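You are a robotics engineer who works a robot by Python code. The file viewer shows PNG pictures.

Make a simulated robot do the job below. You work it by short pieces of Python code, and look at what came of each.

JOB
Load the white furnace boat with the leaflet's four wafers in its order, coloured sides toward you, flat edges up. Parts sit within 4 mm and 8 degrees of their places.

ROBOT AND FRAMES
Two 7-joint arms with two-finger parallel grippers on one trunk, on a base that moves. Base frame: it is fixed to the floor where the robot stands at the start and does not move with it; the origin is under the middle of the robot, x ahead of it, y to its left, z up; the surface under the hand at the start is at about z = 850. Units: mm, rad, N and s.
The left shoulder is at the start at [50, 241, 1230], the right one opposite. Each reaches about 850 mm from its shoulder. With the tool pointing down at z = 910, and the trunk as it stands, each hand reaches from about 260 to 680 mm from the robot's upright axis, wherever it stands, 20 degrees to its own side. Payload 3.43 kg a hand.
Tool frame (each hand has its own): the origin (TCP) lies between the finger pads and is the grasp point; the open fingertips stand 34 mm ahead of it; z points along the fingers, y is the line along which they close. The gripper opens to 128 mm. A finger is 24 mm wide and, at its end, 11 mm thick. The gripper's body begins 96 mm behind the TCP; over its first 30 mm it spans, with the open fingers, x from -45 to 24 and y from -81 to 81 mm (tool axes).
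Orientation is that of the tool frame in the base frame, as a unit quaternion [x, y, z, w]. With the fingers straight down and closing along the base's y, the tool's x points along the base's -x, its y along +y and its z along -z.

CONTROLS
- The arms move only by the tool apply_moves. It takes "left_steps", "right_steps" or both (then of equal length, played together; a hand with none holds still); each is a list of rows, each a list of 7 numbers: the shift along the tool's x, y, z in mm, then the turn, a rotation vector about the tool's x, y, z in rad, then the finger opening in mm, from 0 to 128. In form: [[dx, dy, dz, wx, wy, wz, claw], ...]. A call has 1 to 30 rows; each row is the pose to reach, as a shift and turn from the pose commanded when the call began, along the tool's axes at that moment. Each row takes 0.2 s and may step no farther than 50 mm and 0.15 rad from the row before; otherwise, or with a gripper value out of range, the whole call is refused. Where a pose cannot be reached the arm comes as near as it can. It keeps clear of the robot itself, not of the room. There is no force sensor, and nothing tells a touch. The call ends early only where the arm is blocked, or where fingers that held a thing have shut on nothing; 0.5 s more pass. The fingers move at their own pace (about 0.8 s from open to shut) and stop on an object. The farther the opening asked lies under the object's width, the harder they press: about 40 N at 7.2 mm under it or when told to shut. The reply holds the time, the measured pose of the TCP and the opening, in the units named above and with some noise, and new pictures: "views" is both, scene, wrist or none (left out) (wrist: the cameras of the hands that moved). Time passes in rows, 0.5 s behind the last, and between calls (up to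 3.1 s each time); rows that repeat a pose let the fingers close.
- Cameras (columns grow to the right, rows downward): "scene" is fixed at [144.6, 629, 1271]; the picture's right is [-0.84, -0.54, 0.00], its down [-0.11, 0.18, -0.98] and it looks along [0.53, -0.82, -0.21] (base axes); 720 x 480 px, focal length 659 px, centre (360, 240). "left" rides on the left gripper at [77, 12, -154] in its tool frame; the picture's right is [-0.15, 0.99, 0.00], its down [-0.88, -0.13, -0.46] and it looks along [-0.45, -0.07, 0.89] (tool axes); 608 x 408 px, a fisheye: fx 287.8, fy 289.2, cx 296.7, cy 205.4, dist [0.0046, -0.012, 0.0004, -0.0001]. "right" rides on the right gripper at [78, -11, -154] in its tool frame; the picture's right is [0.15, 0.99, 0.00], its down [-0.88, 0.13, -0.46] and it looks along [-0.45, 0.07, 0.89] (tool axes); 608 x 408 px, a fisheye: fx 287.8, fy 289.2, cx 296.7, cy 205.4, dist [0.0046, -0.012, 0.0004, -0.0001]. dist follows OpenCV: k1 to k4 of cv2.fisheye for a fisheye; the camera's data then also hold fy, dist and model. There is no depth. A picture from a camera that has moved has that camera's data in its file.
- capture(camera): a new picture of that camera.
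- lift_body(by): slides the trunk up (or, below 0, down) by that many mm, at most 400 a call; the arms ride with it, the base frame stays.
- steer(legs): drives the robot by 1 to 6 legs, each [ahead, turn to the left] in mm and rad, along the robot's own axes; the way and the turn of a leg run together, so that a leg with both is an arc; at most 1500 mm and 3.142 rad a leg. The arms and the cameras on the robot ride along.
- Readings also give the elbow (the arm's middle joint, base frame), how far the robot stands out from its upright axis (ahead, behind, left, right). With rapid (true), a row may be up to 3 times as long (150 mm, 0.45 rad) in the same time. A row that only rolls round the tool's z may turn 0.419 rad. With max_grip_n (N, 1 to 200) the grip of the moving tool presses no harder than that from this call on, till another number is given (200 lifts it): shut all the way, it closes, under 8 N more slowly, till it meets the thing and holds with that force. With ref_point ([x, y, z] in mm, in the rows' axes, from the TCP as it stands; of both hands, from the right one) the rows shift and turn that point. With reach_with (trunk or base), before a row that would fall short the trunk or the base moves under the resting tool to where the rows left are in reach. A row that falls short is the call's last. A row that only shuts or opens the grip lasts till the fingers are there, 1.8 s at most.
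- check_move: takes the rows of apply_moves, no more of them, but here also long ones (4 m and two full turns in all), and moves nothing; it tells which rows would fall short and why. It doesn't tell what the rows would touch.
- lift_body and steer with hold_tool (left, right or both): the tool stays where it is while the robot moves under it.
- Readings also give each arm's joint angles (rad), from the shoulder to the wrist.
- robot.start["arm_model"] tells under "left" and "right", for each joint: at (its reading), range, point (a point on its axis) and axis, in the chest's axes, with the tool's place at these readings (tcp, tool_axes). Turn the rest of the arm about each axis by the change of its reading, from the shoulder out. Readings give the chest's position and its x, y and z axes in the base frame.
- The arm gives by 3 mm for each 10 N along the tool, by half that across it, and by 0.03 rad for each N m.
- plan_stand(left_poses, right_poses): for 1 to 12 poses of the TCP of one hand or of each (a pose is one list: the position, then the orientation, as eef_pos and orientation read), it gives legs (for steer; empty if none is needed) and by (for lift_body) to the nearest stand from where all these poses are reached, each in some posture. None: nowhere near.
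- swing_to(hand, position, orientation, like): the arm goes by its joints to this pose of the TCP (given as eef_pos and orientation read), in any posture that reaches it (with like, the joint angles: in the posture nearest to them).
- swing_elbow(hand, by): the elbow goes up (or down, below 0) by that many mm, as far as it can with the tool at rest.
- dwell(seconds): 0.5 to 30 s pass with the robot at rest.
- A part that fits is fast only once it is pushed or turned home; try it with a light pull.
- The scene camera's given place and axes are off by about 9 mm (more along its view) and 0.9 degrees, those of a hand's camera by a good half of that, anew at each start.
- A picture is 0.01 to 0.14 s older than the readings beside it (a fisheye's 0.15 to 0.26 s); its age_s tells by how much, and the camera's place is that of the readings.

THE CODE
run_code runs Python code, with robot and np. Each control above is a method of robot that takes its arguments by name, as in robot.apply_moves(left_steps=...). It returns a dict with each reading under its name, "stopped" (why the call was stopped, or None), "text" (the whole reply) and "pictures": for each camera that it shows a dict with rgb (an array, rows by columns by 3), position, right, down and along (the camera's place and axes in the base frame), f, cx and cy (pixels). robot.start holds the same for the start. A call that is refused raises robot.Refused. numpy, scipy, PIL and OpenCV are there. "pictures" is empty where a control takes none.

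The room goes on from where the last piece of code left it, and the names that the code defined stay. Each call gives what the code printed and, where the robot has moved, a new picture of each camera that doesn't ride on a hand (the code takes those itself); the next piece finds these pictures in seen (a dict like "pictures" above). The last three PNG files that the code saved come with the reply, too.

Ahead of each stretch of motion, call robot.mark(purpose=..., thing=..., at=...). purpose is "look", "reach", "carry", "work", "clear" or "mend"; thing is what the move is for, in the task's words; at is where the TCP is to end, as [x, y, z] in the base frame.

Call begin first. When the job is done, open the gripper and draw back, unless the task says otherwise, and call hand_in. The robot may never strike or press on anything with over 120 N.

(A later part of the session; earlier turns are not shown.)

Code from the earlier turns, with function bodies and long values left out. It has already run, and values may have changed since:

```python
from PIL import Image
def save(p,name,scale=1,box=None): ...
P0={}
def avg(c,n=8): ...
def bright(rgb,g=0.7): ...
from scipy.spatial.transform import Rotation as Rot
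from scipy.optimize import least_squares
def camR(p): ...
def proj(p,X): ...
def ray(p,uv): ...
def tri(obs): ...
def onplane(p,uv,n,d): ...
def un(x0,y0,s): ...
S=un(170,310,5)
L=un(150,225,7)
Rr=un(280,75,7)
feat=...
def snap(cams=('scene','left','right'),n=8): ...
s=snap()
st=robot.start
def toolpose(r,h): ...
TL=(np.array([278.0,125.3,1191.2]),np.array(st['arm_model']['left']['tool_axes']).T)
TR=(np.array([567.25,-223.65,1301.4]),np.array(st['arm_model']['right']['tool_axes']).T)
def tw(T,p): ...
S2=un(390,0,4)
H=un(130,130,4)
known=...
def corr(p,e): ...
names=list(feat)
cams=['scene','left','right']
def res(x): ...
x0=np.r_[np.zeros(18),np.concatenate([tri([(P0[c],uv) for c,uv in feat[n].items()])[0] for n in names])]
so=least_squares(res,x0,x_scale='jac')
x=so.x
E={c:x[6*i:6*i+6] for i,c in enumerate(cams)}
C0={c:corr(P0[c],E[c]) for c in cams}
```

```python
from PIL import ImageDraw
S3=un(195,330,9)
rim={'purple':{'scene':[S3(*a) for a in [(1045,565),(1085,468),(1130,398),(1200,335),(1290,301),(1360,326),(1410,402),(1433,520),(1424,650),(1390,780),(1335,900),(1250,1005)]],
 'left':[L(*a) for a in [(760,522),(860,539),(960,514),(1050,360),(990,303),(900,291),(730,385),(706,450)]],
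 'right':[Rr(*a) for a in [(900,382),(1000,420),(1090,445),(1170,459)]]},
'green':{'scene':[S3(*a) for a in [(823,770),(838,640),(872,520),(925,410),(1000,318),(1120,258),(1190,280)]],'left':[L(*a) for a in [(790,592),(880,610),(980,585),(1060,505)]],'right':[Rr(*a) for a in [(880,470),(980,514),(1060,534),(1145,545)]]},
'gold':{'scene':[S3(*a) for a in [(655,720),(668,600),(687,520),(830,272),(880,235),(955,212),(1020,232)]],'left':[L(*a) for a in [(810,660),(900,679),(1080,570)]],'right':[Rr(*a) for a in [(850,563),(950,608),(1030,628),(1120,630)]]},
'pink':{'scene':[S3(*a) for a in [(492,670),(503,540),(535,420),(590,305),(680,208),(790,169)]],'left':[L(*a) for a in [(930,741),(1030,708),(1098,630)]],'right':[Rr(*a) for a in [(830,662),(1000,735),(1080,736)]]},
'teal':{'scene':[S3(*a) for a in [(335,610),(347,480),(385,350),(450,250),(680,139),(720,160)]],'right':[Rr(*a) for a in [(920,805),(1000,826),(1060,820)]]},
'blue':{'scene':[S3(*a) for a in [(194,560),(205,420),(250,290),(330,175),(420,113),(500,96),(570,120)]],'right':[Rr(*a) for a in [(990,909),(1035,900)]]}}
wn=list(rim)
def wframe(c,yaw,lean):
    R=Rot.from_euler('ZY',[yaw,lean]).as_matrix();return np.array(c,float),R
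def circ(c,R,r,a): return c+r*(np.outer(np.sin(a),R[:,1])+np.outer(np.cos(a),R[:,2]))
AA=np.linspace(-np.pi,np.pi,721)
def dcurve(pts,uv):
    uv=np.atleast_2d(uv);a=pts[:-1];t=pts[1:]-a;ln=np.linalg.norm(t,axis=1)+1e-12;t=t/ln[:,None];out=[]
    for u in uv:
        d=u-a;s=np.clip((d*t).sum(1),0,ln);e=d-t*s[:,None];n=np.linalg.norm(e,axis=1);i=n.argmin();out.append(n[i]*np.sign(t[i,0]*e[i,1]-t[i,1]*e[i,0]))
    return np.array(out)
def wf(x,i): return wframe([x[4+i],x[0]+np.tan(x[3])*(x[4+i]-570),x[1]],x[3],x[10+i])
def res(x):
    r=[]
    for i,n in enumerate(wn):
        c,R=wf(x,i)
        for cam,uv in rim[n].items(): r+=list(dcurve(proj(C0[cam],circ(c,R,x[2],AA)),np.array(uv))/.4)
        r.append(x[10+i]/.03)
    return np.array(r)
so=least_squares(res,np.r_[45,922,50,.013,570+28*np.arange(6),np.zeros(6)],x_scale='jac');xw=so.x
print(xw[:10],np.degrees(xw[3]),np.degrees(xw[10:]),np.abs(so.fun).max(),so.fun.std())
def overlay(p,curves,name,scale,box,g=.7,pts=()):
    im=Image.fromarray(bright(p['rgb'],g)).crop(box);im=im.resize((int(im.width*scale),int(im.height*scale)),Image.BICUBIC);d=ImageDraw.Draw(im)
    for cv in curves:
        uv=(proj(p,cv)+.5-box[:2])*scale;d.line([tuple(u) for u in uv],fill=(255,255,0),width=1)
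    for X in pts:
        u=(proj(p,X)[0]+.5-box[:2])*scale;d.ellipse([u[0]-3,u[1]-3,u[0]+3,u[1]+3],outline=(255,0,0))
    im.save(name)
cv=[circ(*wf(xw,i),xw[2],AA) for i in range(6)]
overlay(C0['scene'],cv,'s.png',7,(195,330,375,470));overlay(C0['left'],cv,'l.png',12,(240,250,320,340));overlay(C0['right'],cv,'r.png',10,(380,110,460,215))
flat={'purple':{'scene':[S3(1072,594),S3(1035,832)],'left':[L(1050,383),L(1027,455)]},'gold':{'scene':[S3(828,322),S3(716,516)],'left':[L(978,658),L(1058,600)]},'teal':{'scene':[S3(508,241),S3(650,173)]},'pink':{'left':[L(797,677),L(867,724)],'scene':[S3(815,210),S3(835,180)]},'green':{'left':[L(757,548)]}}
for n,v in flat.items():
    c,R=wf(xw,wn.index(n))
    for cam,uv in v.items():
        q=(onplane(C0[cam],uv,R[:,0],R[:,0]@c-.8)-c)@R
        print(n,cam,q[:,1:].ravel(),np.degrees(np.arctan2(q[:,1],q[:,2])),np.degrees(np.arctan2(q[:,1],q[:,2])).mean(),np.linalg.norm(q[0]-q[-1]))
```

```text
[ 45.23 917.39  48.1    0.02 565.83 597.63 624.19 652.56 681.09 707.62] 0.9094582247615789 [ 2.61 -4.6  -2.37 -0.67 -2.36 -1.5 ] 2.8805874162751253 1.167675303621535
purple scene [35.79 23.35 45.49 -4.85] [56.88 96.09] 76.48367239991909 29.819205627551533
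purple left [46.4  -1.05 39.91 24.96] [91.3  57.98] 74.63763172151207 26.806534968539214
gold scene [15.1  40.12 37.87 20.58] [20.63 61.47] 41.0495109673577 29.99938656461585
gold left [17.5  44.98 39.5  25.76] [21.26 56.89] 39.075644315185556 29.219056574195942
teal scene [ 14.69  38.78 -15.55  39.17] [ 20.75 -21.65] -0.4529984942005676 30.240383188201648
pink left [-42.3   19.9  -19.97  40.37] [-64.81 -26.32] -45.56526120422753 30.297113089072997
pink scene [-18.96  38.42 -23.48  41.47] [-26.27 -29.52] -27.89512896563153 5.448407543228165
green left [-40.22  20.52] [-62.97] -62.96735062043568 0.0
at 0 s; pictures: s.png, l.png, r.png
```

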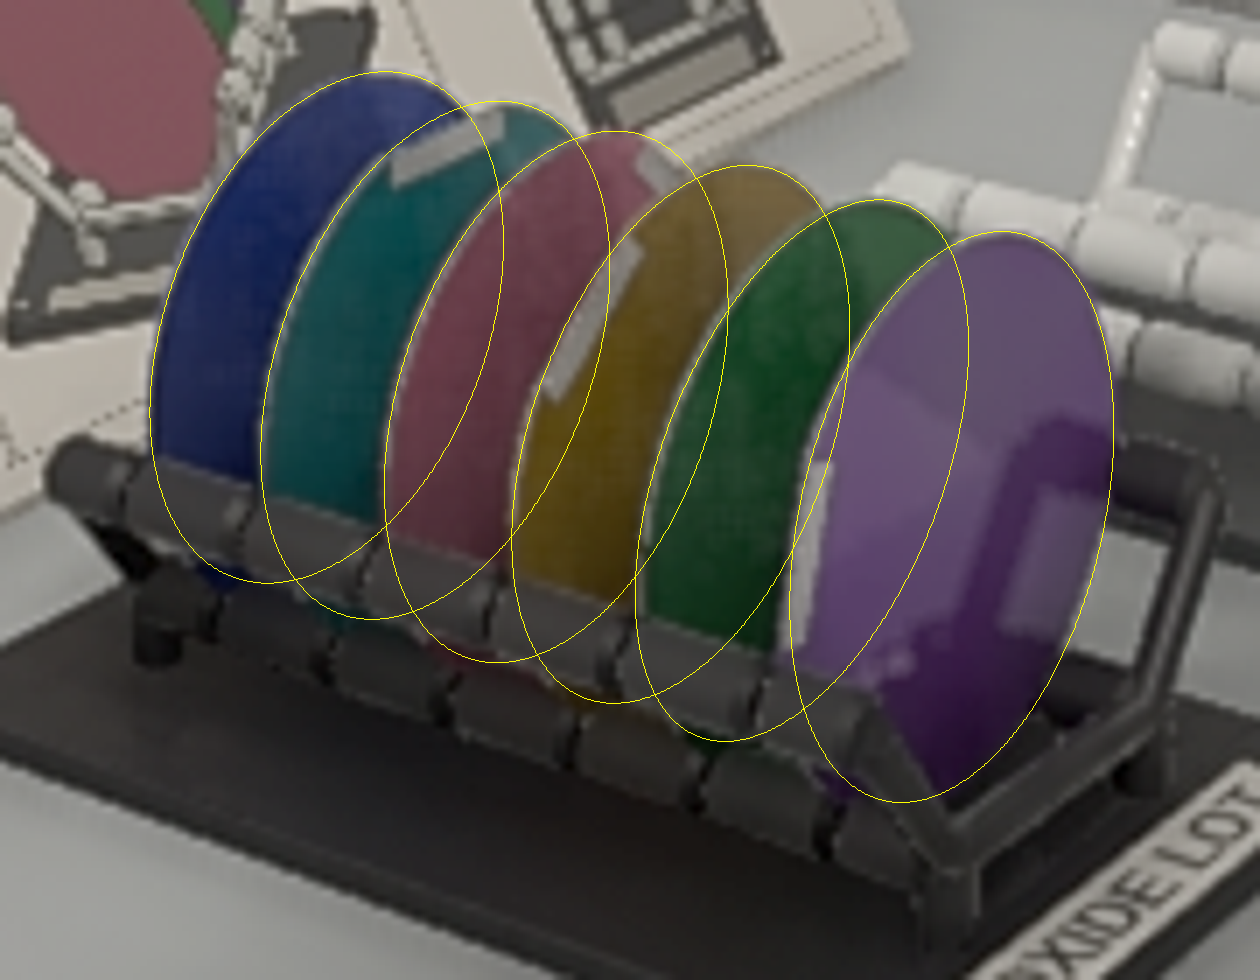

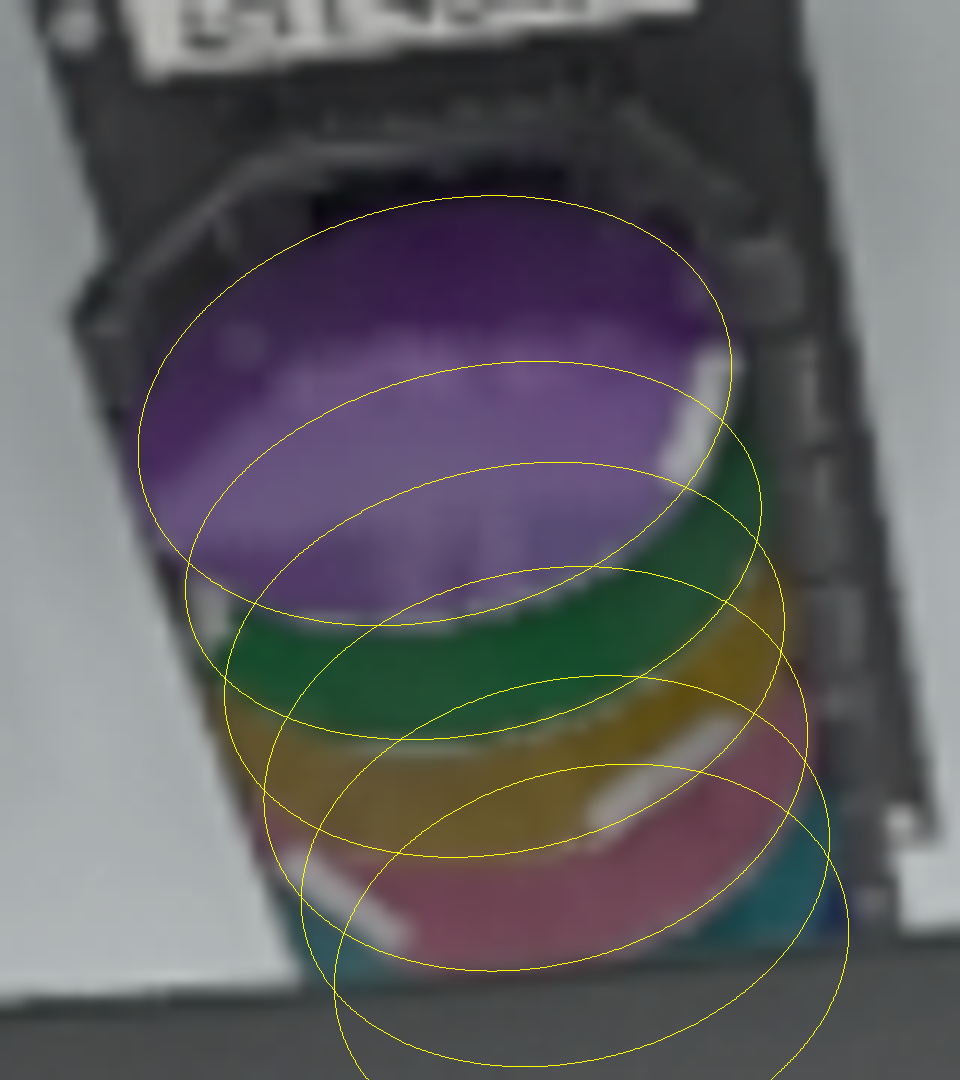

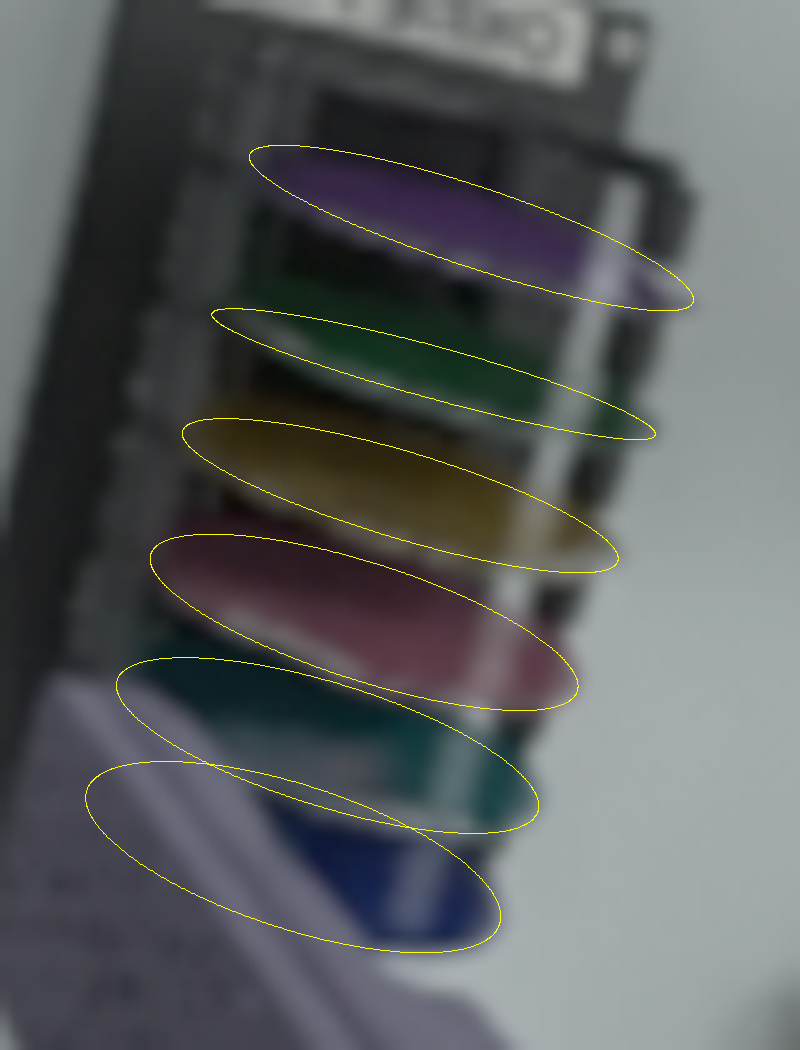

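```python
save(bright(P0['left']['rgb']),'l.png',4,(0,0,360,120))
print(onplane(C0['left'],[[268,40],[310,38],[187,60],[218,53]],[0,0,1],30))
AM=st['arm_model']
def fk(h,q):
    m=AM[h];R=np.eye(3);t=np.zeros(3);pts=[]
    for i in range(7):
        p=np.array(m['point'][i]);a=np.array(m['axis'][i]);a=a/np.linalg.norm(a)
        pts.append(R@p+t)
        Ri=Rot.from_rotvec(a*(q[i]-m['at'][i])).as_matrix()
        t=t+R@(p-Ri@p);R=R@Ri
    return R@np.array(m['tcp'])+t,R@np.array(m['tool_axes']).T,np.array(pts)
Rdown=np.diag([-1.,1,-1])
def Rtool(tilt,side,yaw=0.013):
    # tilt (deg) >0: the hand leans to +y ; side=+1: camera (tool x) at base +y
    R0=np.array([[0,side,0],[side,0,0],[0,0,-1.]]).T
    return Rot.from_euler('ZX',[yaw,-np.radians(tilt)]).as_matrix()@R0
print(np.linalg.det(Rtool(0,1)),np.linalg.det(Rtool(0,-1)),Rtool(30,1))
src={'gold':(624,40),'purple':(568,75),'green':(596,-80),'pink':(652,-45)}
dst={'gold':663.5,'purple':635.5,'green':607.5,'pink':579.5}
def gp(c,tilt,side,d=60):
    R=Rtool(tilt,side);return np.array(c,float)-d*R[:,2],R
def pl(T): return list(T[0])+list(Rot.from_matrix(T[1]).as_quat())
for h in ['left','right']:
  for side in (1,-1):
    poses=[]
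    for n,(xs,a) in src.items():
        poses+=[pl(gp([xs,46,917],a/2,side)),pl(gp([dst[n],-143,917],-a/2,side))]
    r=robot.plan_stand(**{h+'_poses':poses});print(h,side,r['text'])
```

```text
[[  51.03   37.63   30.  ]
 [  69.66  217.28   30.  ]
 [  57.78 -339.17   30.  ]
 [  63.02 -189.66   30.  ]]
1.0000000000000002 1.0000000000000002 [[-0.01  1.    0.01]
 [ 0.87  0.01 -0.5 ]
 [-0.5   0.   -0.87]]
left 1 legs: [[75.0, 0.0], [0.0, -1.047]]
by: 0.0
left -1 legs: [[75.0, 0.0], [0.0, -1.047]]
by: 0.0
right 1 legs: [[0.0, 0.321], [237.2, 0.0], [0.0, -0.321]]
by: 0.0
right -1 legs: [[0.0, 0.321], [237.2, 0.0], [0.0, -0.321]]
by: 0.0
at 0 s; pictures: scene, l.png
```

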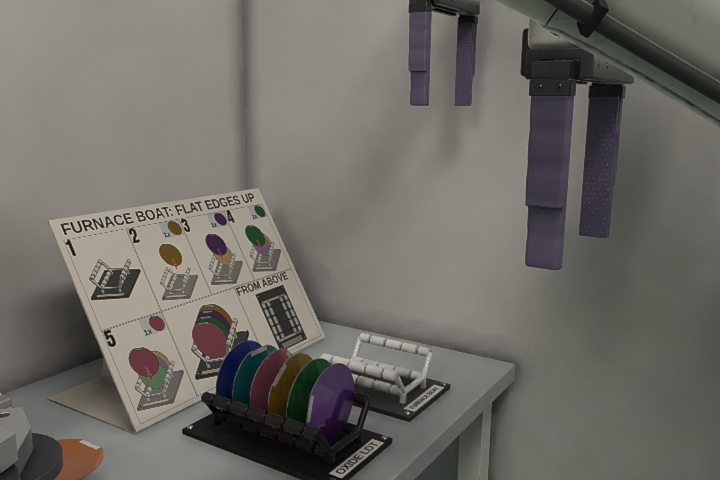

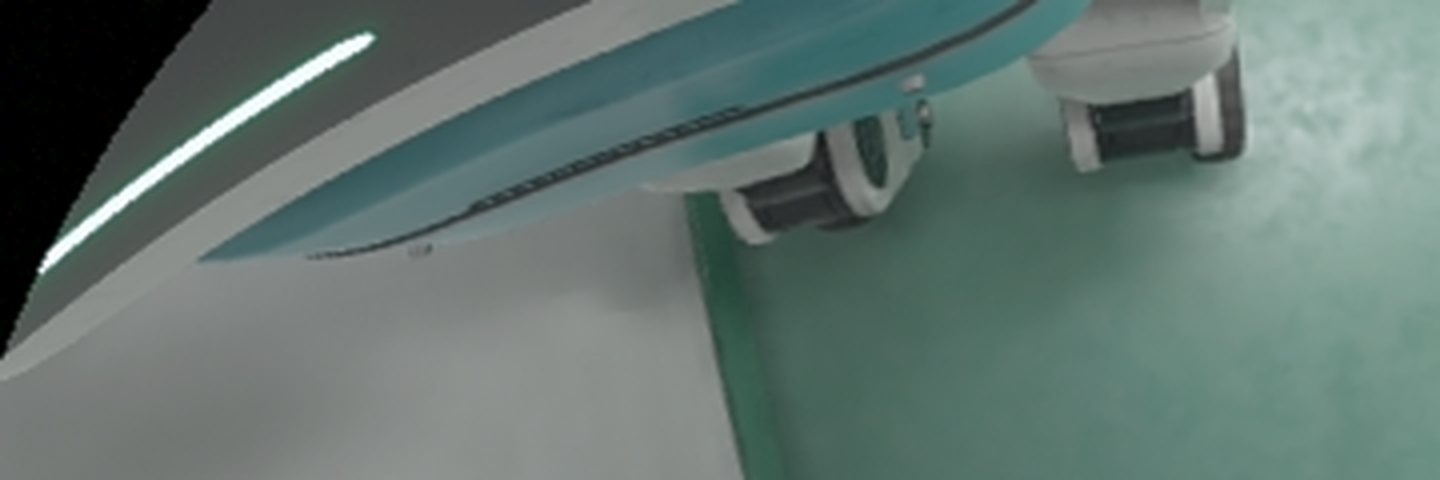

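```python
def ik(h,T,chest,q0,w=0.02):
    lo,hi=np.array(AM[h]['range']).T
    def f(q):
        p,R,_=fk(h,q);return np.r_[(p+chest-T[0]),300*Rot.from_matrix(R@T[1].T).as_rotvec(),w*10*(q-q0)]
    s=least_squares(f,np.clip(q0,lo+.031,hi-.031),bounds=(lo+.03,hi-.03));return s.x,np.linalg.norm(s.fun[:6]),fk(h,s.x)[2][3]+chest
tl={'gold':(35,-5),'purple':(57,-18),'green':(-38,42),'pink':(-30,15)}
for d in (250,280):
    q=np.array(AM['left']['at']);ch=np.array([d,0,1230.]);print(d)
    for n,(a,b) in tl.items():
        for lab,T in [('pre',gp([src[n][0],46,917],a,-1,120)),('pick',gp([src[n][0],46,917],a,-1)),('up',gp([src[n][0],46,990],a,-1)),('over',gp([dst[n],-143,990],b,-1)),('place',gp([dst[n],-143,917],b,-1))]:
            q,e,el=ik('left',T,ch,q);print(n,lab,q,round(e,1),el.round())
```

```text
250
gold pre [ 1.64  1.08 -1.72  2.16 -1.27  0.94 -0.59] 0.0 [ 464.  505. 1238.]
gold pick [ 1.54  0.95 -1.79  2.13 -1.43  0.82 -0.5 ] 0.0 [ 496.  482. 1220.]
gold up [ 1.68  0.97 -1.69  2.16 -1.28  0.95 -0.46] 0.0 [ 491.  486. 1248.]
gold over [ 1.86 -0.35 -1.76  1.03 -1.21  1.56 -0.23] 0.0 [ 574.  117. 1307.]
gold place [ 1.73 -0.36 -1.86  1.05 -1.28  1.44 -0.21] 0.0 [ 581.  114. 1270.]
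purple pre [ 1.41  1.42 -1.86  2.22 -0.81  0.67 -1.38] 0.0 [ 365.  545. 1214.]
purple pick [ 1.37  1.23 -1.93  2.21 -0.93  0.47 -1.28] 0.0 [ 417.  527. 1199.]
purple up [ 1.55  1.31 -1.86  2.32 -0.95  0.59 -1.06] 0.0 [ 400.  535. 1222.]
purple over [ 1.71 -0.37 -1.57  1.1  -1.47  1.82 -0.09] 38.9 [ 579.  110. 1269.]
purple place [ 1.49 -0.37 -1.57  1.11 -1.68  1.8  -0.09] 38.6 [ 581.  110. 1208.]
green pre [ 1.73 -0.34 -1.83  1.29 -1.32  1.98  0.03] 0.0 [ 583.  118. 1269.]
green pick [ 1.66 -0.25 -1.92  1.43 -1.38  1.88  0.07] 0.0 [ 595.  147. 1250.]
green up [ 1.8  -0.22 -1.81  1.46 -1.27  1.98  0.06] 0.0 [ 592.  156. 1294.]
green over [ 1.37  0.43 -1.44  2.02 -1.72  0.96  0.01] 0.0 [ 585.  353. 1176.]
green place [ 1.24  0.44 -1.54  1.98 -1.86  0.86 -0.03] 0.0 [ 574.  354. 1137.]
pink pre [ 1.67 -0.19 -1.7   1.27 -1.49  1.98 -0.11] 0.0 [ 599.  162. 1257.]
pink pick [ 1.59 -0.11 -1.78  1.38 -1.55  1.89 -0.08] 0.0 [ 606.  189. 1232.]
pink up [ 1.73 -0.09 -1.7   1.39 -1.43  1.98 -0.1 ] 0.0 [ 603.  193. 1277.]
pink over [ 1.56  0.02 -1.42  1.77 -1.6   1.47  0.19] 0.0 [ 610.  229. 1230.]
pink place [ 1.45  0.04 -1.55  1.78 -1.74  1.36  0.18] 0.0 [ 608.  233. 1192.]
280
gold pre [ 1.63  1.13 -1.72  2.28 -1.32  0.93 -0.52] 0.0 [ 479.  514. 1236.]
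gold pick [ 1.53  1.   -1.79  2.24 -1.52  0.81 -0.4 ] 0.0 [ 515.  491. 1218.]
gold up [ 1.67  1.02 -1.67  2.27 -1.33  0.95 -0.38] 0.0 [ 509.  494. 1246.]
gold over [ 1.87 -0.32 -1.73  1.16 -1.22  1.54 -0.12] 0.0 [ 606.  125. 1312.]
gold place [ 1.75 -0.34 -1.84  1.18 -1.29  1.42 -0.1 ] 0.0 [ 613.  120. 1276.]
purple pre [ 1.47  1.49 -1.95  2.31 -0.85  0.64 -1.37] 0.0 [ 371.  549. 1218.]
purple pick [ 1.42  1.28 -2.03  2.31 -0.99  0.41 -1.25] 0.0 [ 433.  533. 1205.]
purple up [ 1.6   1.37 -1.95  2.42 -1.01  0.56 -1.02] 0.0 [ 410.  541. 1225.]
purple over [ 1.72 -0.37 -1.57  1.18 -1.43  1.81 -0.  ] 36.0 [ 608.  110. 1272.]
purple place [ 1.48 -0.37 -1.57  1.19 -1.66  1.81  0.  ] 35.8 [ 610.  110. 1205.]
green pre [ 1.72 -0.34 -1.81  1.39 -1.29  1.98  0.14] 0.0 [ 613.  119. 1268.]
green pick [ 1.65 -0.25 -1.9   1.52 -1.35  1.88  0.18] 0.0 [ 625.  147. 1248.]
green up [ 1.8  -0.22 -1.78  1.55 -1.23  1.98  0.17] 0.0 [ 622.  155. 1292.]
green over [ 1.35  0.43 -1.43  2.12 -1.8   0.99  0.13] 0.0 [ 614.  353. 1170.]
green place [ 1.21  0.44 -1.54  2.07 -1.97  0.89  0.08] 0.0 [ 601.  356. 1130.]
pink pre [ 1.67 -0.18 -1.69  1.39 -1.45  1.98 -0.  ] 0.0 [ 630.  166. 1258.]
pink pick [ 1.59 -0.1  -1.77  1.49 -1.52  1.89  0.02] 0.0 [ 637.  192. 1233.]
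pink up [ 1.73 -0.08 -1.69  1.51 -1.39  1.98  0.01] 0.0 [ 634.  196. 1278.]
pink over [ 1.56  0.01 -1.42  1.85 -1.61  1.47  0.29] 0.0 [ 640.  224. 1230.]
pink place [ 1.45  0.02 -1.56  1.86 -1.76  1.36  0.28] 0.0 [ 638.  228. 1191.]
at 0 s; pictures: none, as the robot has not moved
```

```python
print('yellow',tri([(C0['left'],np.array([540.5,275])),(C0['right'],np.array([593,190.5]))]))
print('joint',tri([(C0['left'],np.array([528,262])),(C0['right'],np.array([582,172]))]))
print('orange',tri([(C0['scene'],np.array([90,444])),(C0['right'],np.array([466,217]))]))
print('leaf top',onplane(C0['scene'],[[50,220]],[0,1,0],140))
save(bright(P0['right']['rgb']),'r.png',6,(440,130,608,280))
save(bright(P0['left']['rgb']),'l.png',5,(360,170,608,330))
def rows_from(T0,Ts,ws):
    if np.isscalar(ws): ws=[ws]*len(Ts)
    return [[float(v) for v in np.r_[T0[1].T@(T[0]-T0[0]),Rot.from_matrix(T0[1].T@T[1]).as_rotvec(),w]] for T,w in zip(Ts,ws)]
tl={'gold':(38,-2),'purple':(69,-6),'green':(-36,44),'pink':(-25,20)}
for d in (250,280,310):
  for n,(a,b) in tl.items():
    Ts=[gp([src[n][0]-d,46,917],a,-1,120),gp([src[n][0]-d,46,917],a,-1),gp([src[n][0]-d,46,990],a,-1),gp([dst[n]-d,-143,990],b,-1),gp([dst[n]-d,-143,917],b,-1)]
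    r=robot.check_move(left_steps=rows_from(TL,Ts,16));print(d,n,r['text'])
```

```text
yellow (array([ 551.51,  540.77, 1044.77]), [array([-0., -0.]), array([0., 0.])])
joint (array([ 525.62,  506.04, 1016.84]), [array([-3.7, -2.9]), array([2.4, 2.3])])
orange (array([750.89, 243.36, 895.89]), [array([0.3, 0.2]), array([0. , 0.1])])
leaf top [[ 962.04  140.   1110.01]]
250 gold every row is in reach
250 purple left hand would fall short: row 4, 5 (row 4: the arm would meet the robot's body; short by 15.0 mm and 0.07 rad; no clear posture reaches the last pose from here; it does with the tool turned by [-0.175, -0.192, -0.017] rad about the base axes; with reach_with the robot looks for a place from which the rows are in reach)
250 green every row is in reach
250 pink every row is in reach
280 gold every row is in reach
280 purple left hand would fall short: row 4, 5 (row 4: the arm would meet the robot's body; short by 13.0 mm and 0.07 rad; no clear posture reaches the last pose from here; it does with the tool turned by [-0.175, -0.192, -0.017] rad about the base axes; with reach_with the robot looks for a place from which the rows are in reach)
280 green left hand would fall short: row 1 (row 1: the arm would meet the robot's body; short by 10.0 mm and 0.07 rad; another posture of the arm reaches the last pose; with reach_with the robot looks for a place from which the rows are in reach)
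280 pink every row is in reach
310 gold every row is in reach
310 purple left hand would fall short: row 4, 5 (row 4: the arm would meet the robot's body; short by 11.0 mm and 0.052 rad; no clear posture reaches the last pose from here; it does with the tool turned by [-0.175, -0.192, -0.017] rad about the base axes; with reach_with the robot looks for a place from which the rows are in reach)
310 green left hand would fall short: row 1 (row 1: the arm would meet the robot's body; short by 9.0 mm and 0.07 rad; another posture of the arm reaches the last pose; with reach_with the robot looks for a place from which the rows are in reach)
310 pink every row is in reach
at 0 s; pictures: scene, r.png, l.png
```

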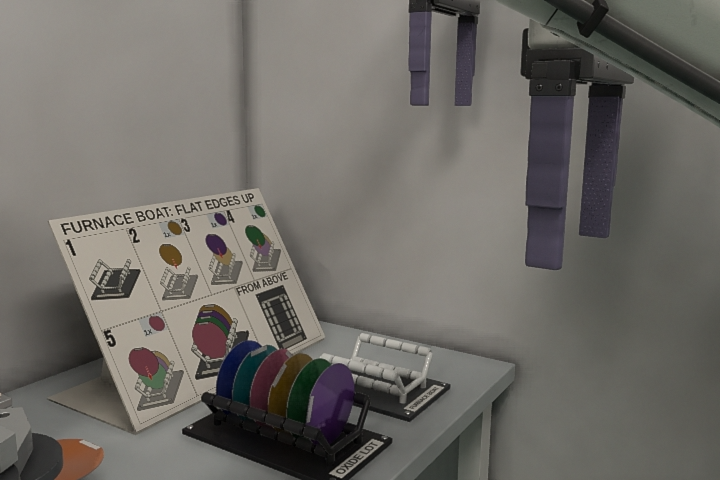

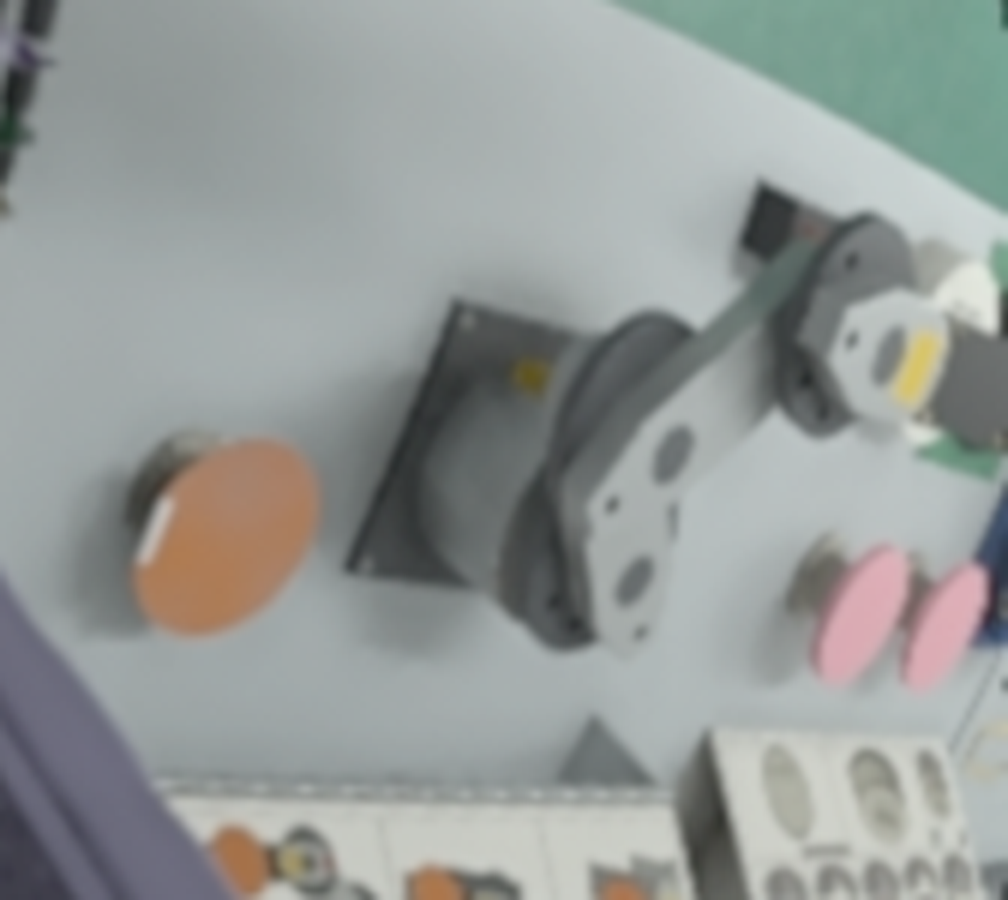

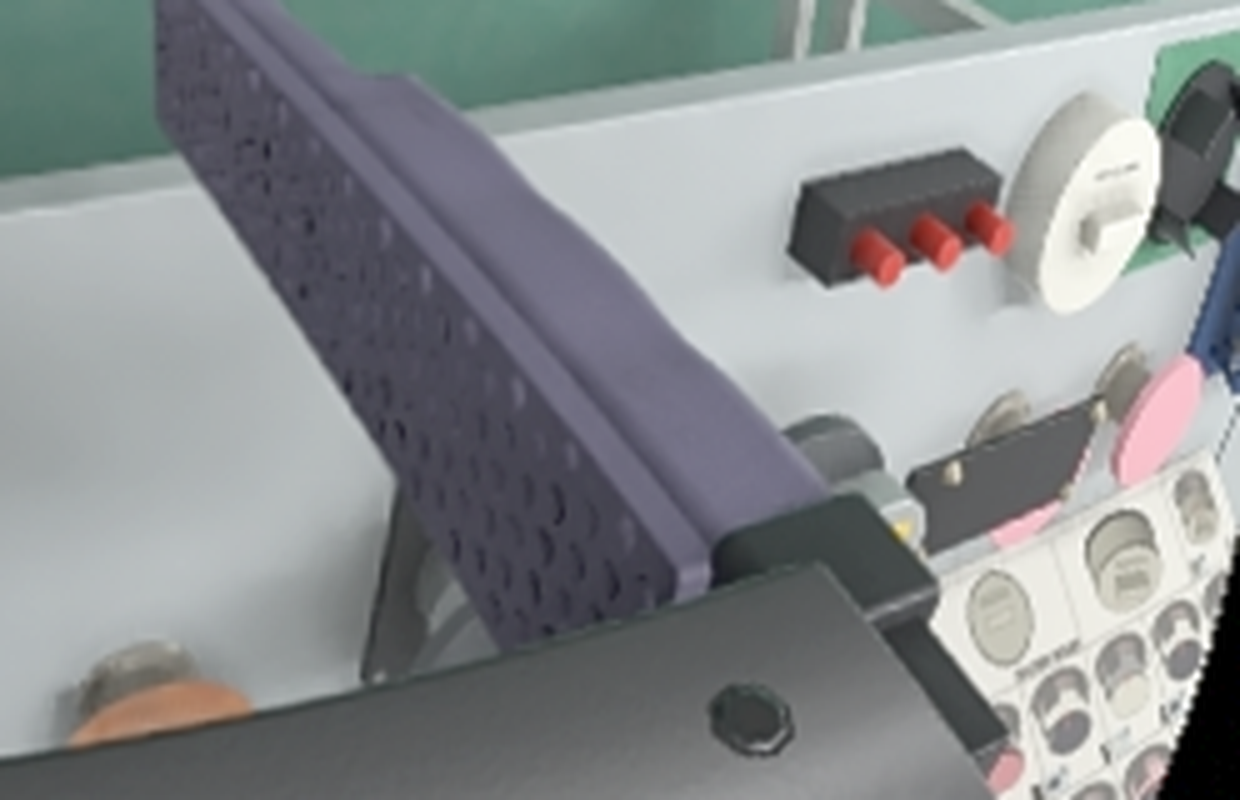

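```python
for d in (180,210,240,270):
  for dz in (0,70):
    out=[]
    for b in (4,2,0,-2,-4,-6,-8):
        Ts=[gp([568-d,46,990],72,-1),gp([635.5-d,-143,990],10,-1),gp([635.5-d,-143,917+dz],b,-1)]
        r=robot.check_move(left_steps=rows_from(TL,Ts,16));t=r['text']
        out.append((b,'ok' if 'every' in t else t[27:110]))
        if 'every' not in t: break
    print(d,dz,out)
print('wall floor R',onplane(C0['right'],[[268,55],[274,2],[272,55],[278,2]],[0,0,1],0))
print('wall floor L',onplane(C0['left'],[H(270,125),H(238,0),H(298,90),H(278,0)],[0,0,1],0))
print('tableR',onplane(C0['right'],[H(397,0),H(388,300),H(388,590)],[0,0,1],851))
M=un(440,130,6);M2=un(360,170,5)
print('plate',onplane(C0['right'],[M(457,300),M(350,570)],[0,0,1],853))
print('disc',tri([(C0['right'],M(870,215)),(C0['left'],M2(835,418))]))
print('yellow',tri([(C0['right'],M(927,335)),(C0['left'],M2(900,522))]))
```

```text
180 0 [(4, 'ok'), (2, 'ok'), (0, 'ok'), (-2, " row 3 (row 3: the arm would meet the robot's body; short by 9.0 mm and 0.035 rad; ")]
180 70 [(4, 'ok'), (2, 'ok'), (0, 'ok'), (-2, " row 3 (row 3: the arm would meet the robot's body; short by 6.0 mm and 0.087 rad; ")]
210 0 [(4, 'ok'), (2, 'ok'), (0, 'ok'), (-2, 'ok'), (-4, " row 3 (row 3: the arm would meet the robot's body; short by 25.0 mm and 0.087 rad;")]
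210 70 [(4, 'ok'), (2, 'ok'), (0, 'ok'), (-2, 'ok'), (-4, " row 3 (row 3: the arm would meet the robot's body; short by 6.0 mm and 0.087 rad; ")]
240 0 [(4, 'ok'), (2, 'ok'), (0, 'ok'), (-2, 'ok'), (-4, 'ok'), (-6, " row 3 (row 3: the arm would meet the robot's body; short by 9.0 mm and 0.035 rad; ")]
240 70 [(4, 'ok'), (2, 'ok'), (0, 'ok'), (-2, 'ok'), (-4, 'ok'), (-6, 'ok'), (-8, " row 3 (row 3: the arm would meet the robot's body; short by 8.0 mm and 0.14 rad; n")]
270 0 [(4, 'ok'), (2, 'ok'), (0, 'ok'), (-2, 'ok'), (-4, 'ok'), (-6, " row 3 (row 3: the arm would meet the robot's body; short by 23.0 mm and 0.087 rad;")]
270 70 [(4, 'ok'), (2, 'ok'), (0, 'ok'), (-2, 'ok'), (-4, 'ok'), (-6, " row 3 (row 3: the arm would meet the robot's body; short by 4.0 mm and 0.087 rad; ")]
wall floor R [[ 456.03 -372.53    0.  ]
 [ 182.58 -382.07    0.  ]
 [ 453.79 -353.22    0.  ]
 [ 180.42 -363.07    0.  ]]
wall floor L [[ 549.76 -414.85    0.  ]
 [ 386.27 -415.03    0.  ]
 [ 512.37 -366.23    0.  ]
 [ 397.01 -363.71    0.  ]]
tableR [[ 642.77 -356.1   851.  ]
 [ 825.   -351.75  851.  ]
 [1057.85 -348.45  851.  ]]
plate [[632.68 411.33 853.  ]
 [779.05 416.02 853.  ]]
disc (array([ 505.9 ,  497.99, 1017.56]), [array([1.4, 1.4]), array([-2.1, -1.7])])
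yellow (array([ 537.46,  524.09, 1051.73]), [array([0.3, 0.3]), array([-0.4, -0.4])])
at 0 s; pictures: scene
```

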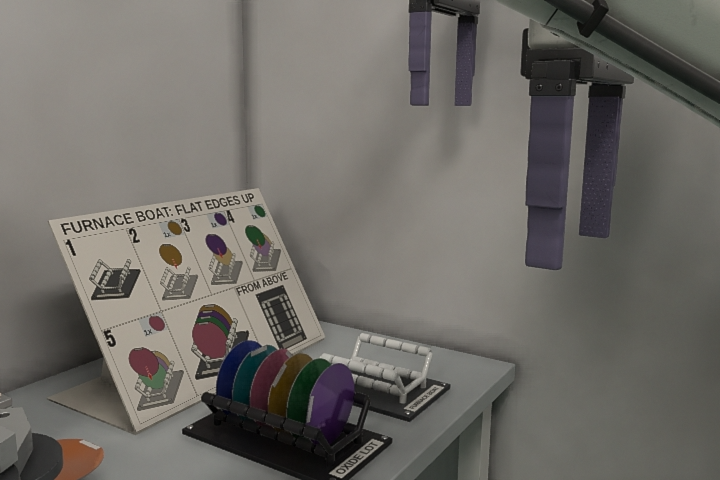

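```python
qr0=np.array(AM['right']['at']);qr=qr0+[0.36,-0.30,0,0,0,0.08,0]
def W(b): return Rot.from_euler('z',b[2]).as_matrix(),np.array([b[0],b[1],1230.])
B=(205,-8,-0.30);Rb,tb=W(B)
for f in (0,.25,.5,1):
    p,R,pts=fk('right',qr0+f*(qr-qr0));print(f,p+[0,0,1230],pts[3]+[0,0,1230],pts[5]+[0,0,1230])
print('world',Rb@p+tb,Rb@pts[1]+tb,Rb@pts[3]+tb,Rb@pts[5]+tb)
TRt=(p+[0,0,1230],R)
print(robot.check_move(right_steps=rows_from(TR,[TRt],128))['text'])
def rel(T,B):
    Rb,tb=W(B);return Rb.T@(T[0]-tb)+[0,0,1230],Rb.T@T[1]
tl={'gold':(30,-10),'purple':(55,-20),'green':(-38,42),'pink':(-25,20)}
q=np.array(AM['left']['at'])
for n,(a,b) in tl.items():
    Ts=[gp([src[n][0],46,917],a,-1,110),gp([src[n][0],46,917],a,-1),gp([src[n][0],46,990],a,-1),gp([dst[n],-143,990],b,-1),gp([dst[n],-143,917],b,-1)]
    for T in Ts:
        q,e,el=ik('left',rel(T,B),np.array([0,0,1230.]),q);pts=fk('left',q)[2];print(n,q,round(e,1),(Rb@pts[3]+tb).round(),(Rb@pts[5]+tb).round())
    print(robot.check_move(left_steps=rows_from(TL,[rel(T,B) for T in Ts],16))['text'])
```

```text
0 [ 567.3 -223.7 1301.6] [ 305.5 -283.7 1401.5] [ 566.8 -223.7 1537.6]
0.25 [ 561.19 -187.29 1346.51] [ 290.83 -260.53 1425.27] [ 534.78 -178.81 1580.87]
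0.5 [ 549.14 -150.64 1388.97] [ 272.71 -237.25 1446.54] [ 496.82 -134.27 1618.51]
1 [ 509.64  -77.46 1463.07] [ 228.06 -190.88 1479.56] [ 407.3   -47.24 1673.57]
world [ 668.99 -232.61 1463.07] [ 181.52 -253.11 1230.  ] [ 366.46 -257.75 1479.56] [ 580.15 -173.5  1673.57]
every row is in reach
gold [ 1.69  1.43 -1.75  2.25 -1.35  1.05 -0.51] 0.0 [ 473.  480. 1234.] [ 622.  219. 1217.]
gold [ 1.6   1.33 -1.81  2.23 -1.48  0.91 -0.43] 0.0 [ 500.  463. 1228.] [ 622.  194. 1173.]
gold [ 1.74  1.35 -1.7   2.25 -1.32  1.09 -0.4 ] 0.0 [ 495.  467. 1243.] [ 622.  194. 1246.]
gold [ 1.83 -0.   -1.8   1.18 -1.26  1.64 -0.12] 0.0 [ 605.   99. 1306.] [ 664. -194. 1281.]
gold [ 1.72 -0.01 -1.87  1.19 -1.34  1.52 -0.1 ] 0.0 [ 611.   95. 1269.] [ 664. -194. 1208.]
every row is in reach
purple [ 1.81  1.87 -2.21  2.27 -0.94  0.78 -1.32] 0.0 [ 345.  516. 1200.] [ 564.  329. 1115.]
purple [ 1.75  1.67 -2.32  2.28 -0.93  0.52 -1.33] 0.0 [ 403.  508. 1214.] [ 565.  288. 1087.]
purple [ 1.82  1.79 -2.09  2.38 -1.01  0.74 -1.04] 0.0 [ 372.  514. 1208.] [ 565.  288. 1160.]
purple [ 1.97 -0.24 -2.1   1.03 -0.95  1.64 -0.19] 0.0 [ 562.   39. 1337.] [ 637. -244. 1268.]
purple [ 1.85 -0.27 -2.17  1.03 -1.01  1.52 -0.16] 0.0 [ 569.   30. 1299.] [ 637. -244. 1195.]
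every row is in reach
green [ 2.03 -0.09 -2.26  1.54 -0.96  1.61  0.  ] 0.0 [ 579.   83. 1356.] [ 599. -167. 1190.]
green [ 1.99 -0.05 -2.33  1.63 -1.03  1.51  0.04] 0.0 [ 591.   95. 1342.] [ 598. -136. 1150.]
green [ 2.13  0.01 -2.24  1.67 -0.95  1.63 -0.  ] 0.0 [ 578.  117. 1385.] [ 598. -136. 1223.]
green [ 1.96  0.78 -2.08  2.17 -1.53  0.5   0.09] 0.0 [ 594.  339. 1309.] [ 605.   55. 1210.]
green [ 1.75  0.75 -2.11  2.12 -1.84  0.42  0.22] 0.0 [ 608.  328. 1262.] [ 605.   55. 1137.]
every row is in reach
pink [ 1.97  0.24 -2.09  1.61 -1.19  1.61 -0.06] 0.0 [ 613.  177. 1340.] [ 654. -100. 1231.]
pink [ 1.91  0.28 -2.15  1.67 -1.27  1.52 -0.03] 0.0 [ 621.  188. 1320.] [ 654.  -79. 1185.]
pink [ 2.04  0.31 -2.07  1.68 -1.17  1.64 -0.08] 0.0 [ 608.  201. 1356.] [ 654.  -79. 1258.]
pink [ 1.94  0.48 -1.84  2.02 -1.39  1.01  0.24] 0.0 [ 616.  250. 1329.] [ 578.  -42. 1268.]
pink [ 1.82  0.45 -1.95  2.02 -1.59  0.9   0.31] 0.0 [ 627.  238. 1293.] [ 578.  -42. 1195.]
every row is in reach
at 0 s; pictures: scene
```

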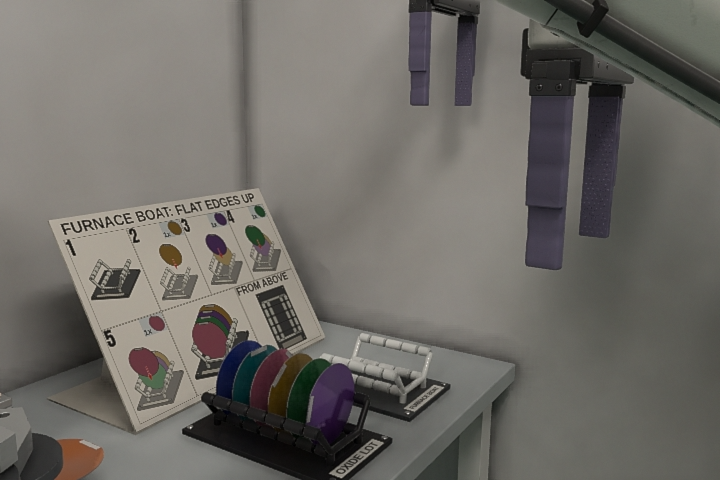

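```python
qr=qr0+[0.40,-0.33,0,0,0,0.08,0]
p,R,pts=fk('right',qr);p=p+[0,0,1230]
robot.mark(purpose='clear',thing='idle right hand, away from the wall and the furnace boat',at=[float(v) for v in p])
r=robot.swing_to(hand='right',position=[float(v) for v in p],orientation=[float(v) for v in Rot.from_matrix(R).as_quat()],like=[float(v) for v in qr])
print(qr,r['text']);last=r
```

```text
[ 2.58 -0.13 -1.89  0.49  2.02 -1.93  0.29] time: 1.5
left_eef_pos: [278.2, 125.5, 1191.2]
left_orientation: [0.001, 1.0, -0.001, -0.001]
left_width: 128.2
left_joint angles: [2.096, 0.67, -1.372, 2.161, -0.923, 1.749, -1.55]
left_elbow: [269.5, 418.9, 1362.0]
right_eef_pos: [497.3, -62.7, 1476.6]
right_orientation: [-0.119, 0.959, -0.105, 0.233]
right_width: 128.0
right_joint angles: [2.594, -0.138, -1.939, 0.483, 2.068, -1.92, 0.288]
right_elbow: [213.2, -179.0, 1487.0]
trunk travel left (down, up): [-401.0, 0.0]
robot x, y, heading: [2.5, 1.2, -0.001]
stands out: [537.0, 280.0, 482.0, 298.0]
chest position: [1.9, 0.3, 1229.9]
chest axes: [[1.0, -0.0001, -0.0005], [0.0001, 1.0, 0.0], [0.0005, 0.0, 1.0]]
at 1 s; pictures: scene
```

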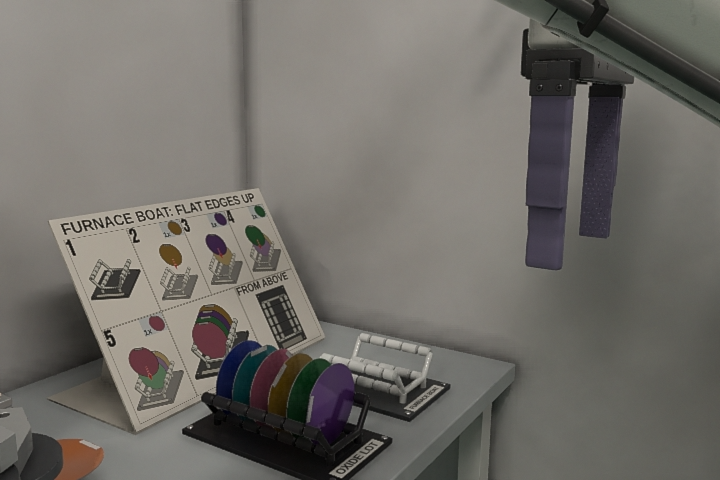

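```python
V=[{'T':TL,'w':128.2,'left':P0['left'],'scene':P0['scene']}]
PR1=avg('right');PL1=avg('left');print(PL1['position'],PL1['along'])
robot.mark(purpose='reach',thing='gold wafer',at=[508,30,1191])
r=robot.steer(legs=[[148,0.0],[55,-0.30]]);print(r['text']);last=r
def view(r,n=8):
    v={'T':toolpose(r,'left'),'w':r['left_width'],'left':avg('left',n),'scene':avg('scene',n),'q':r['left_joint angles']};V.append(v)
    T=v['T'];print(len(V)-1,'cam in tool',T[1].T@(v['left']['position']-T[0]),np.degrees(Rot.from_matrix(T[1].T@camR(v['left'])).as_rotvec()));return v
v=view(r);save(bright(v['left']['rgb']),'l.png',2.5)
```

```text
[ 203.5  135.9 1344.4] [ 0.45 -0.07 -0.89]
time: 4.4
left_eef_pos: [503.4, 29.3, 1190.8]
left_orientation: [0.148, 0.989, 0.0, 0.0]
left_width: 128.2
left_joint angles: [2.096, 0.672, -1.37, 2.159, -0.923, 1.751, -1.55]
left_elbow: [578.6, 313.6, 1363.4]
right_eef_pos: [656.2, -215.8, 1477.8]
right_orientation: [0.025, 0.966, -0.136, 0.216]
right_width: 128.0
right_joint angles: [2.595, -0.133, -1.936, 0.492, 2.068, -1.918, 0.291]
right_elbow: [349.9, -242.9, 1485.9]
trunk travel left (down, up): [-401.0, 0.0]
robot x, y, heading: [195.9, -9.5, -0.296]
stands out: [536.0, 280.0, 482.0, 298.0]
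chest position: [200.5, -7.9, 1230.1]
chest axes: [[0.9559, -0.2938, 0.0], [0.2938, 0.9559, 0.0], [-0.0001, 0.0, 1.0]]
1 cam in tool [  78.18   13.51 -154.  ] [-19.99 -23.2   96.42]
at 4 s; pictures: scene, l.png
```

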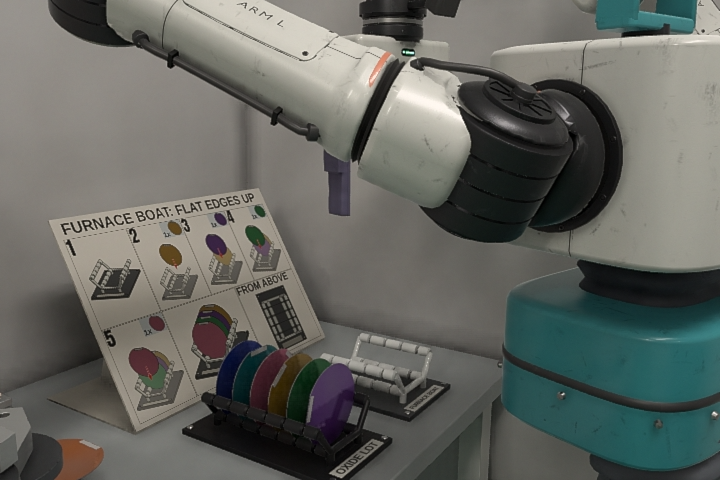

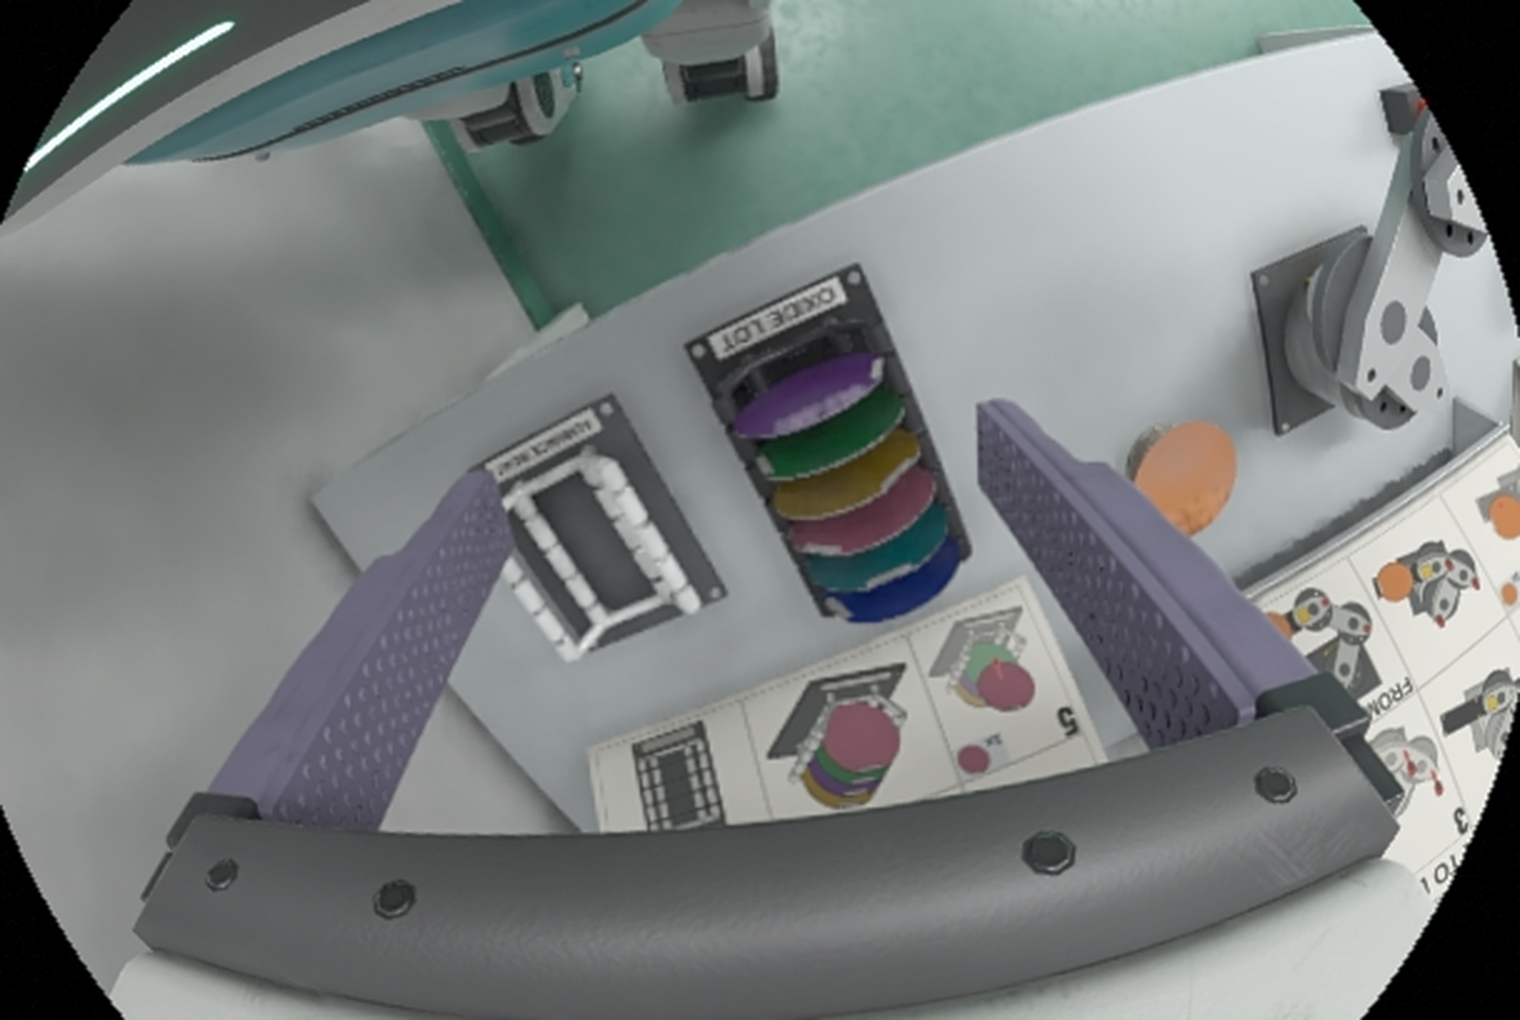

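```python
from scipy.spatial.transform import Slerp
from scipy.ndimage import gaussian_filter1d
def plan(T0,way,w0,step=32,ang=0.11,smooth=0):
    # way: list of (pose,width); eased, evenly stepped rows along the polyline
    Ts=[T0]+[w[0] for w in way];ws=[w0]+[w[1] for w in way]
    P=np.array([T[0] for T in Ts]);Rs=Rot.from_matrix([T[1] for T in Ts])
    seg=[max(np.linalg.norm(P[i+1]-P[i])/step,(Rs[i].inv()*Rs[i+1]).magnitude()/ang,1e-3) for i in range(len(way))]
    s=np.r_[0,np.cumsum(seg)];n=int(np.ceil(s[-1]+1.4))
    v=np.ones(n);v[0]=v[-1]=.45
    if n>4: v[1]=v[-2]=.85
    u=np.clip(np.cumsum(v)/v.sum()*s[-1],0,s[-1])
    sl=Slerp(s,Rs)
    return [(np.array([np.interp(t,s,P[:,k]) for k in range(3)]),sl(t).as_matrix()) for t in u],[float(np.interp(t,s,ws)) for t in u]
def go(Ts,ws,check=True,**kw):
    global Tcmd,wcmd,last
    rows=rows_from(Tcmd,Ts,ws)
    if check:
        t=robot.check_move(left_steps=rows)['text']
        if 'every row' not in t: raise Exception(t)
    r=robot.apply_moves(left_steps=rows,**kw);last=r
    Tcmd=Ts[-1];wcmd=rows[-1][6];T=toolpose(r,'left')
    print('rows',len(rows),'stopped',r['stopped'],'pos',T[0],'err',T[0]-Tcmd[0],np.degrees(Rot.from_matrix(T[1]@Tcmd[1].T).as_rotvec()),'w',r['left_width'],'q',r['left_joint angles'],'elbow',r['left_elbow'],'chest',r['chest position'])
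    return r
Tcmd=toolpose(last,'left');wcmd=128
T=gp([624,46,917],30,-1,108)
robot.mark(purpose='reach',thing='gold wafer',at=[float(v) for v in gp([624,46,917],30,-1,60)[0]])
r=go(*plan(Tcmd,[(T,18)],wcmd))
v=view(r);save(bright(v['left']['rgb']),'l.png',2.5)
```

```text
rows 19 stopped None pos [ 622.4  101.1 1010.7] err [-0.9   1.1   0.17] [ 0.26  0.07 -0.18] w 17.9 q [1.628, 1.419, -1.686, 2.232, -1.349, 1.058, -0.52] elbow [470.8, 477.1, 1231.8] chest [200.6, -7.8, 1230.5]
2 cam in tool [  78.72   10.73 -153.1 ] [-20.03 -23.16  96.35]
at 9 s; pictures: scene, l.png
```

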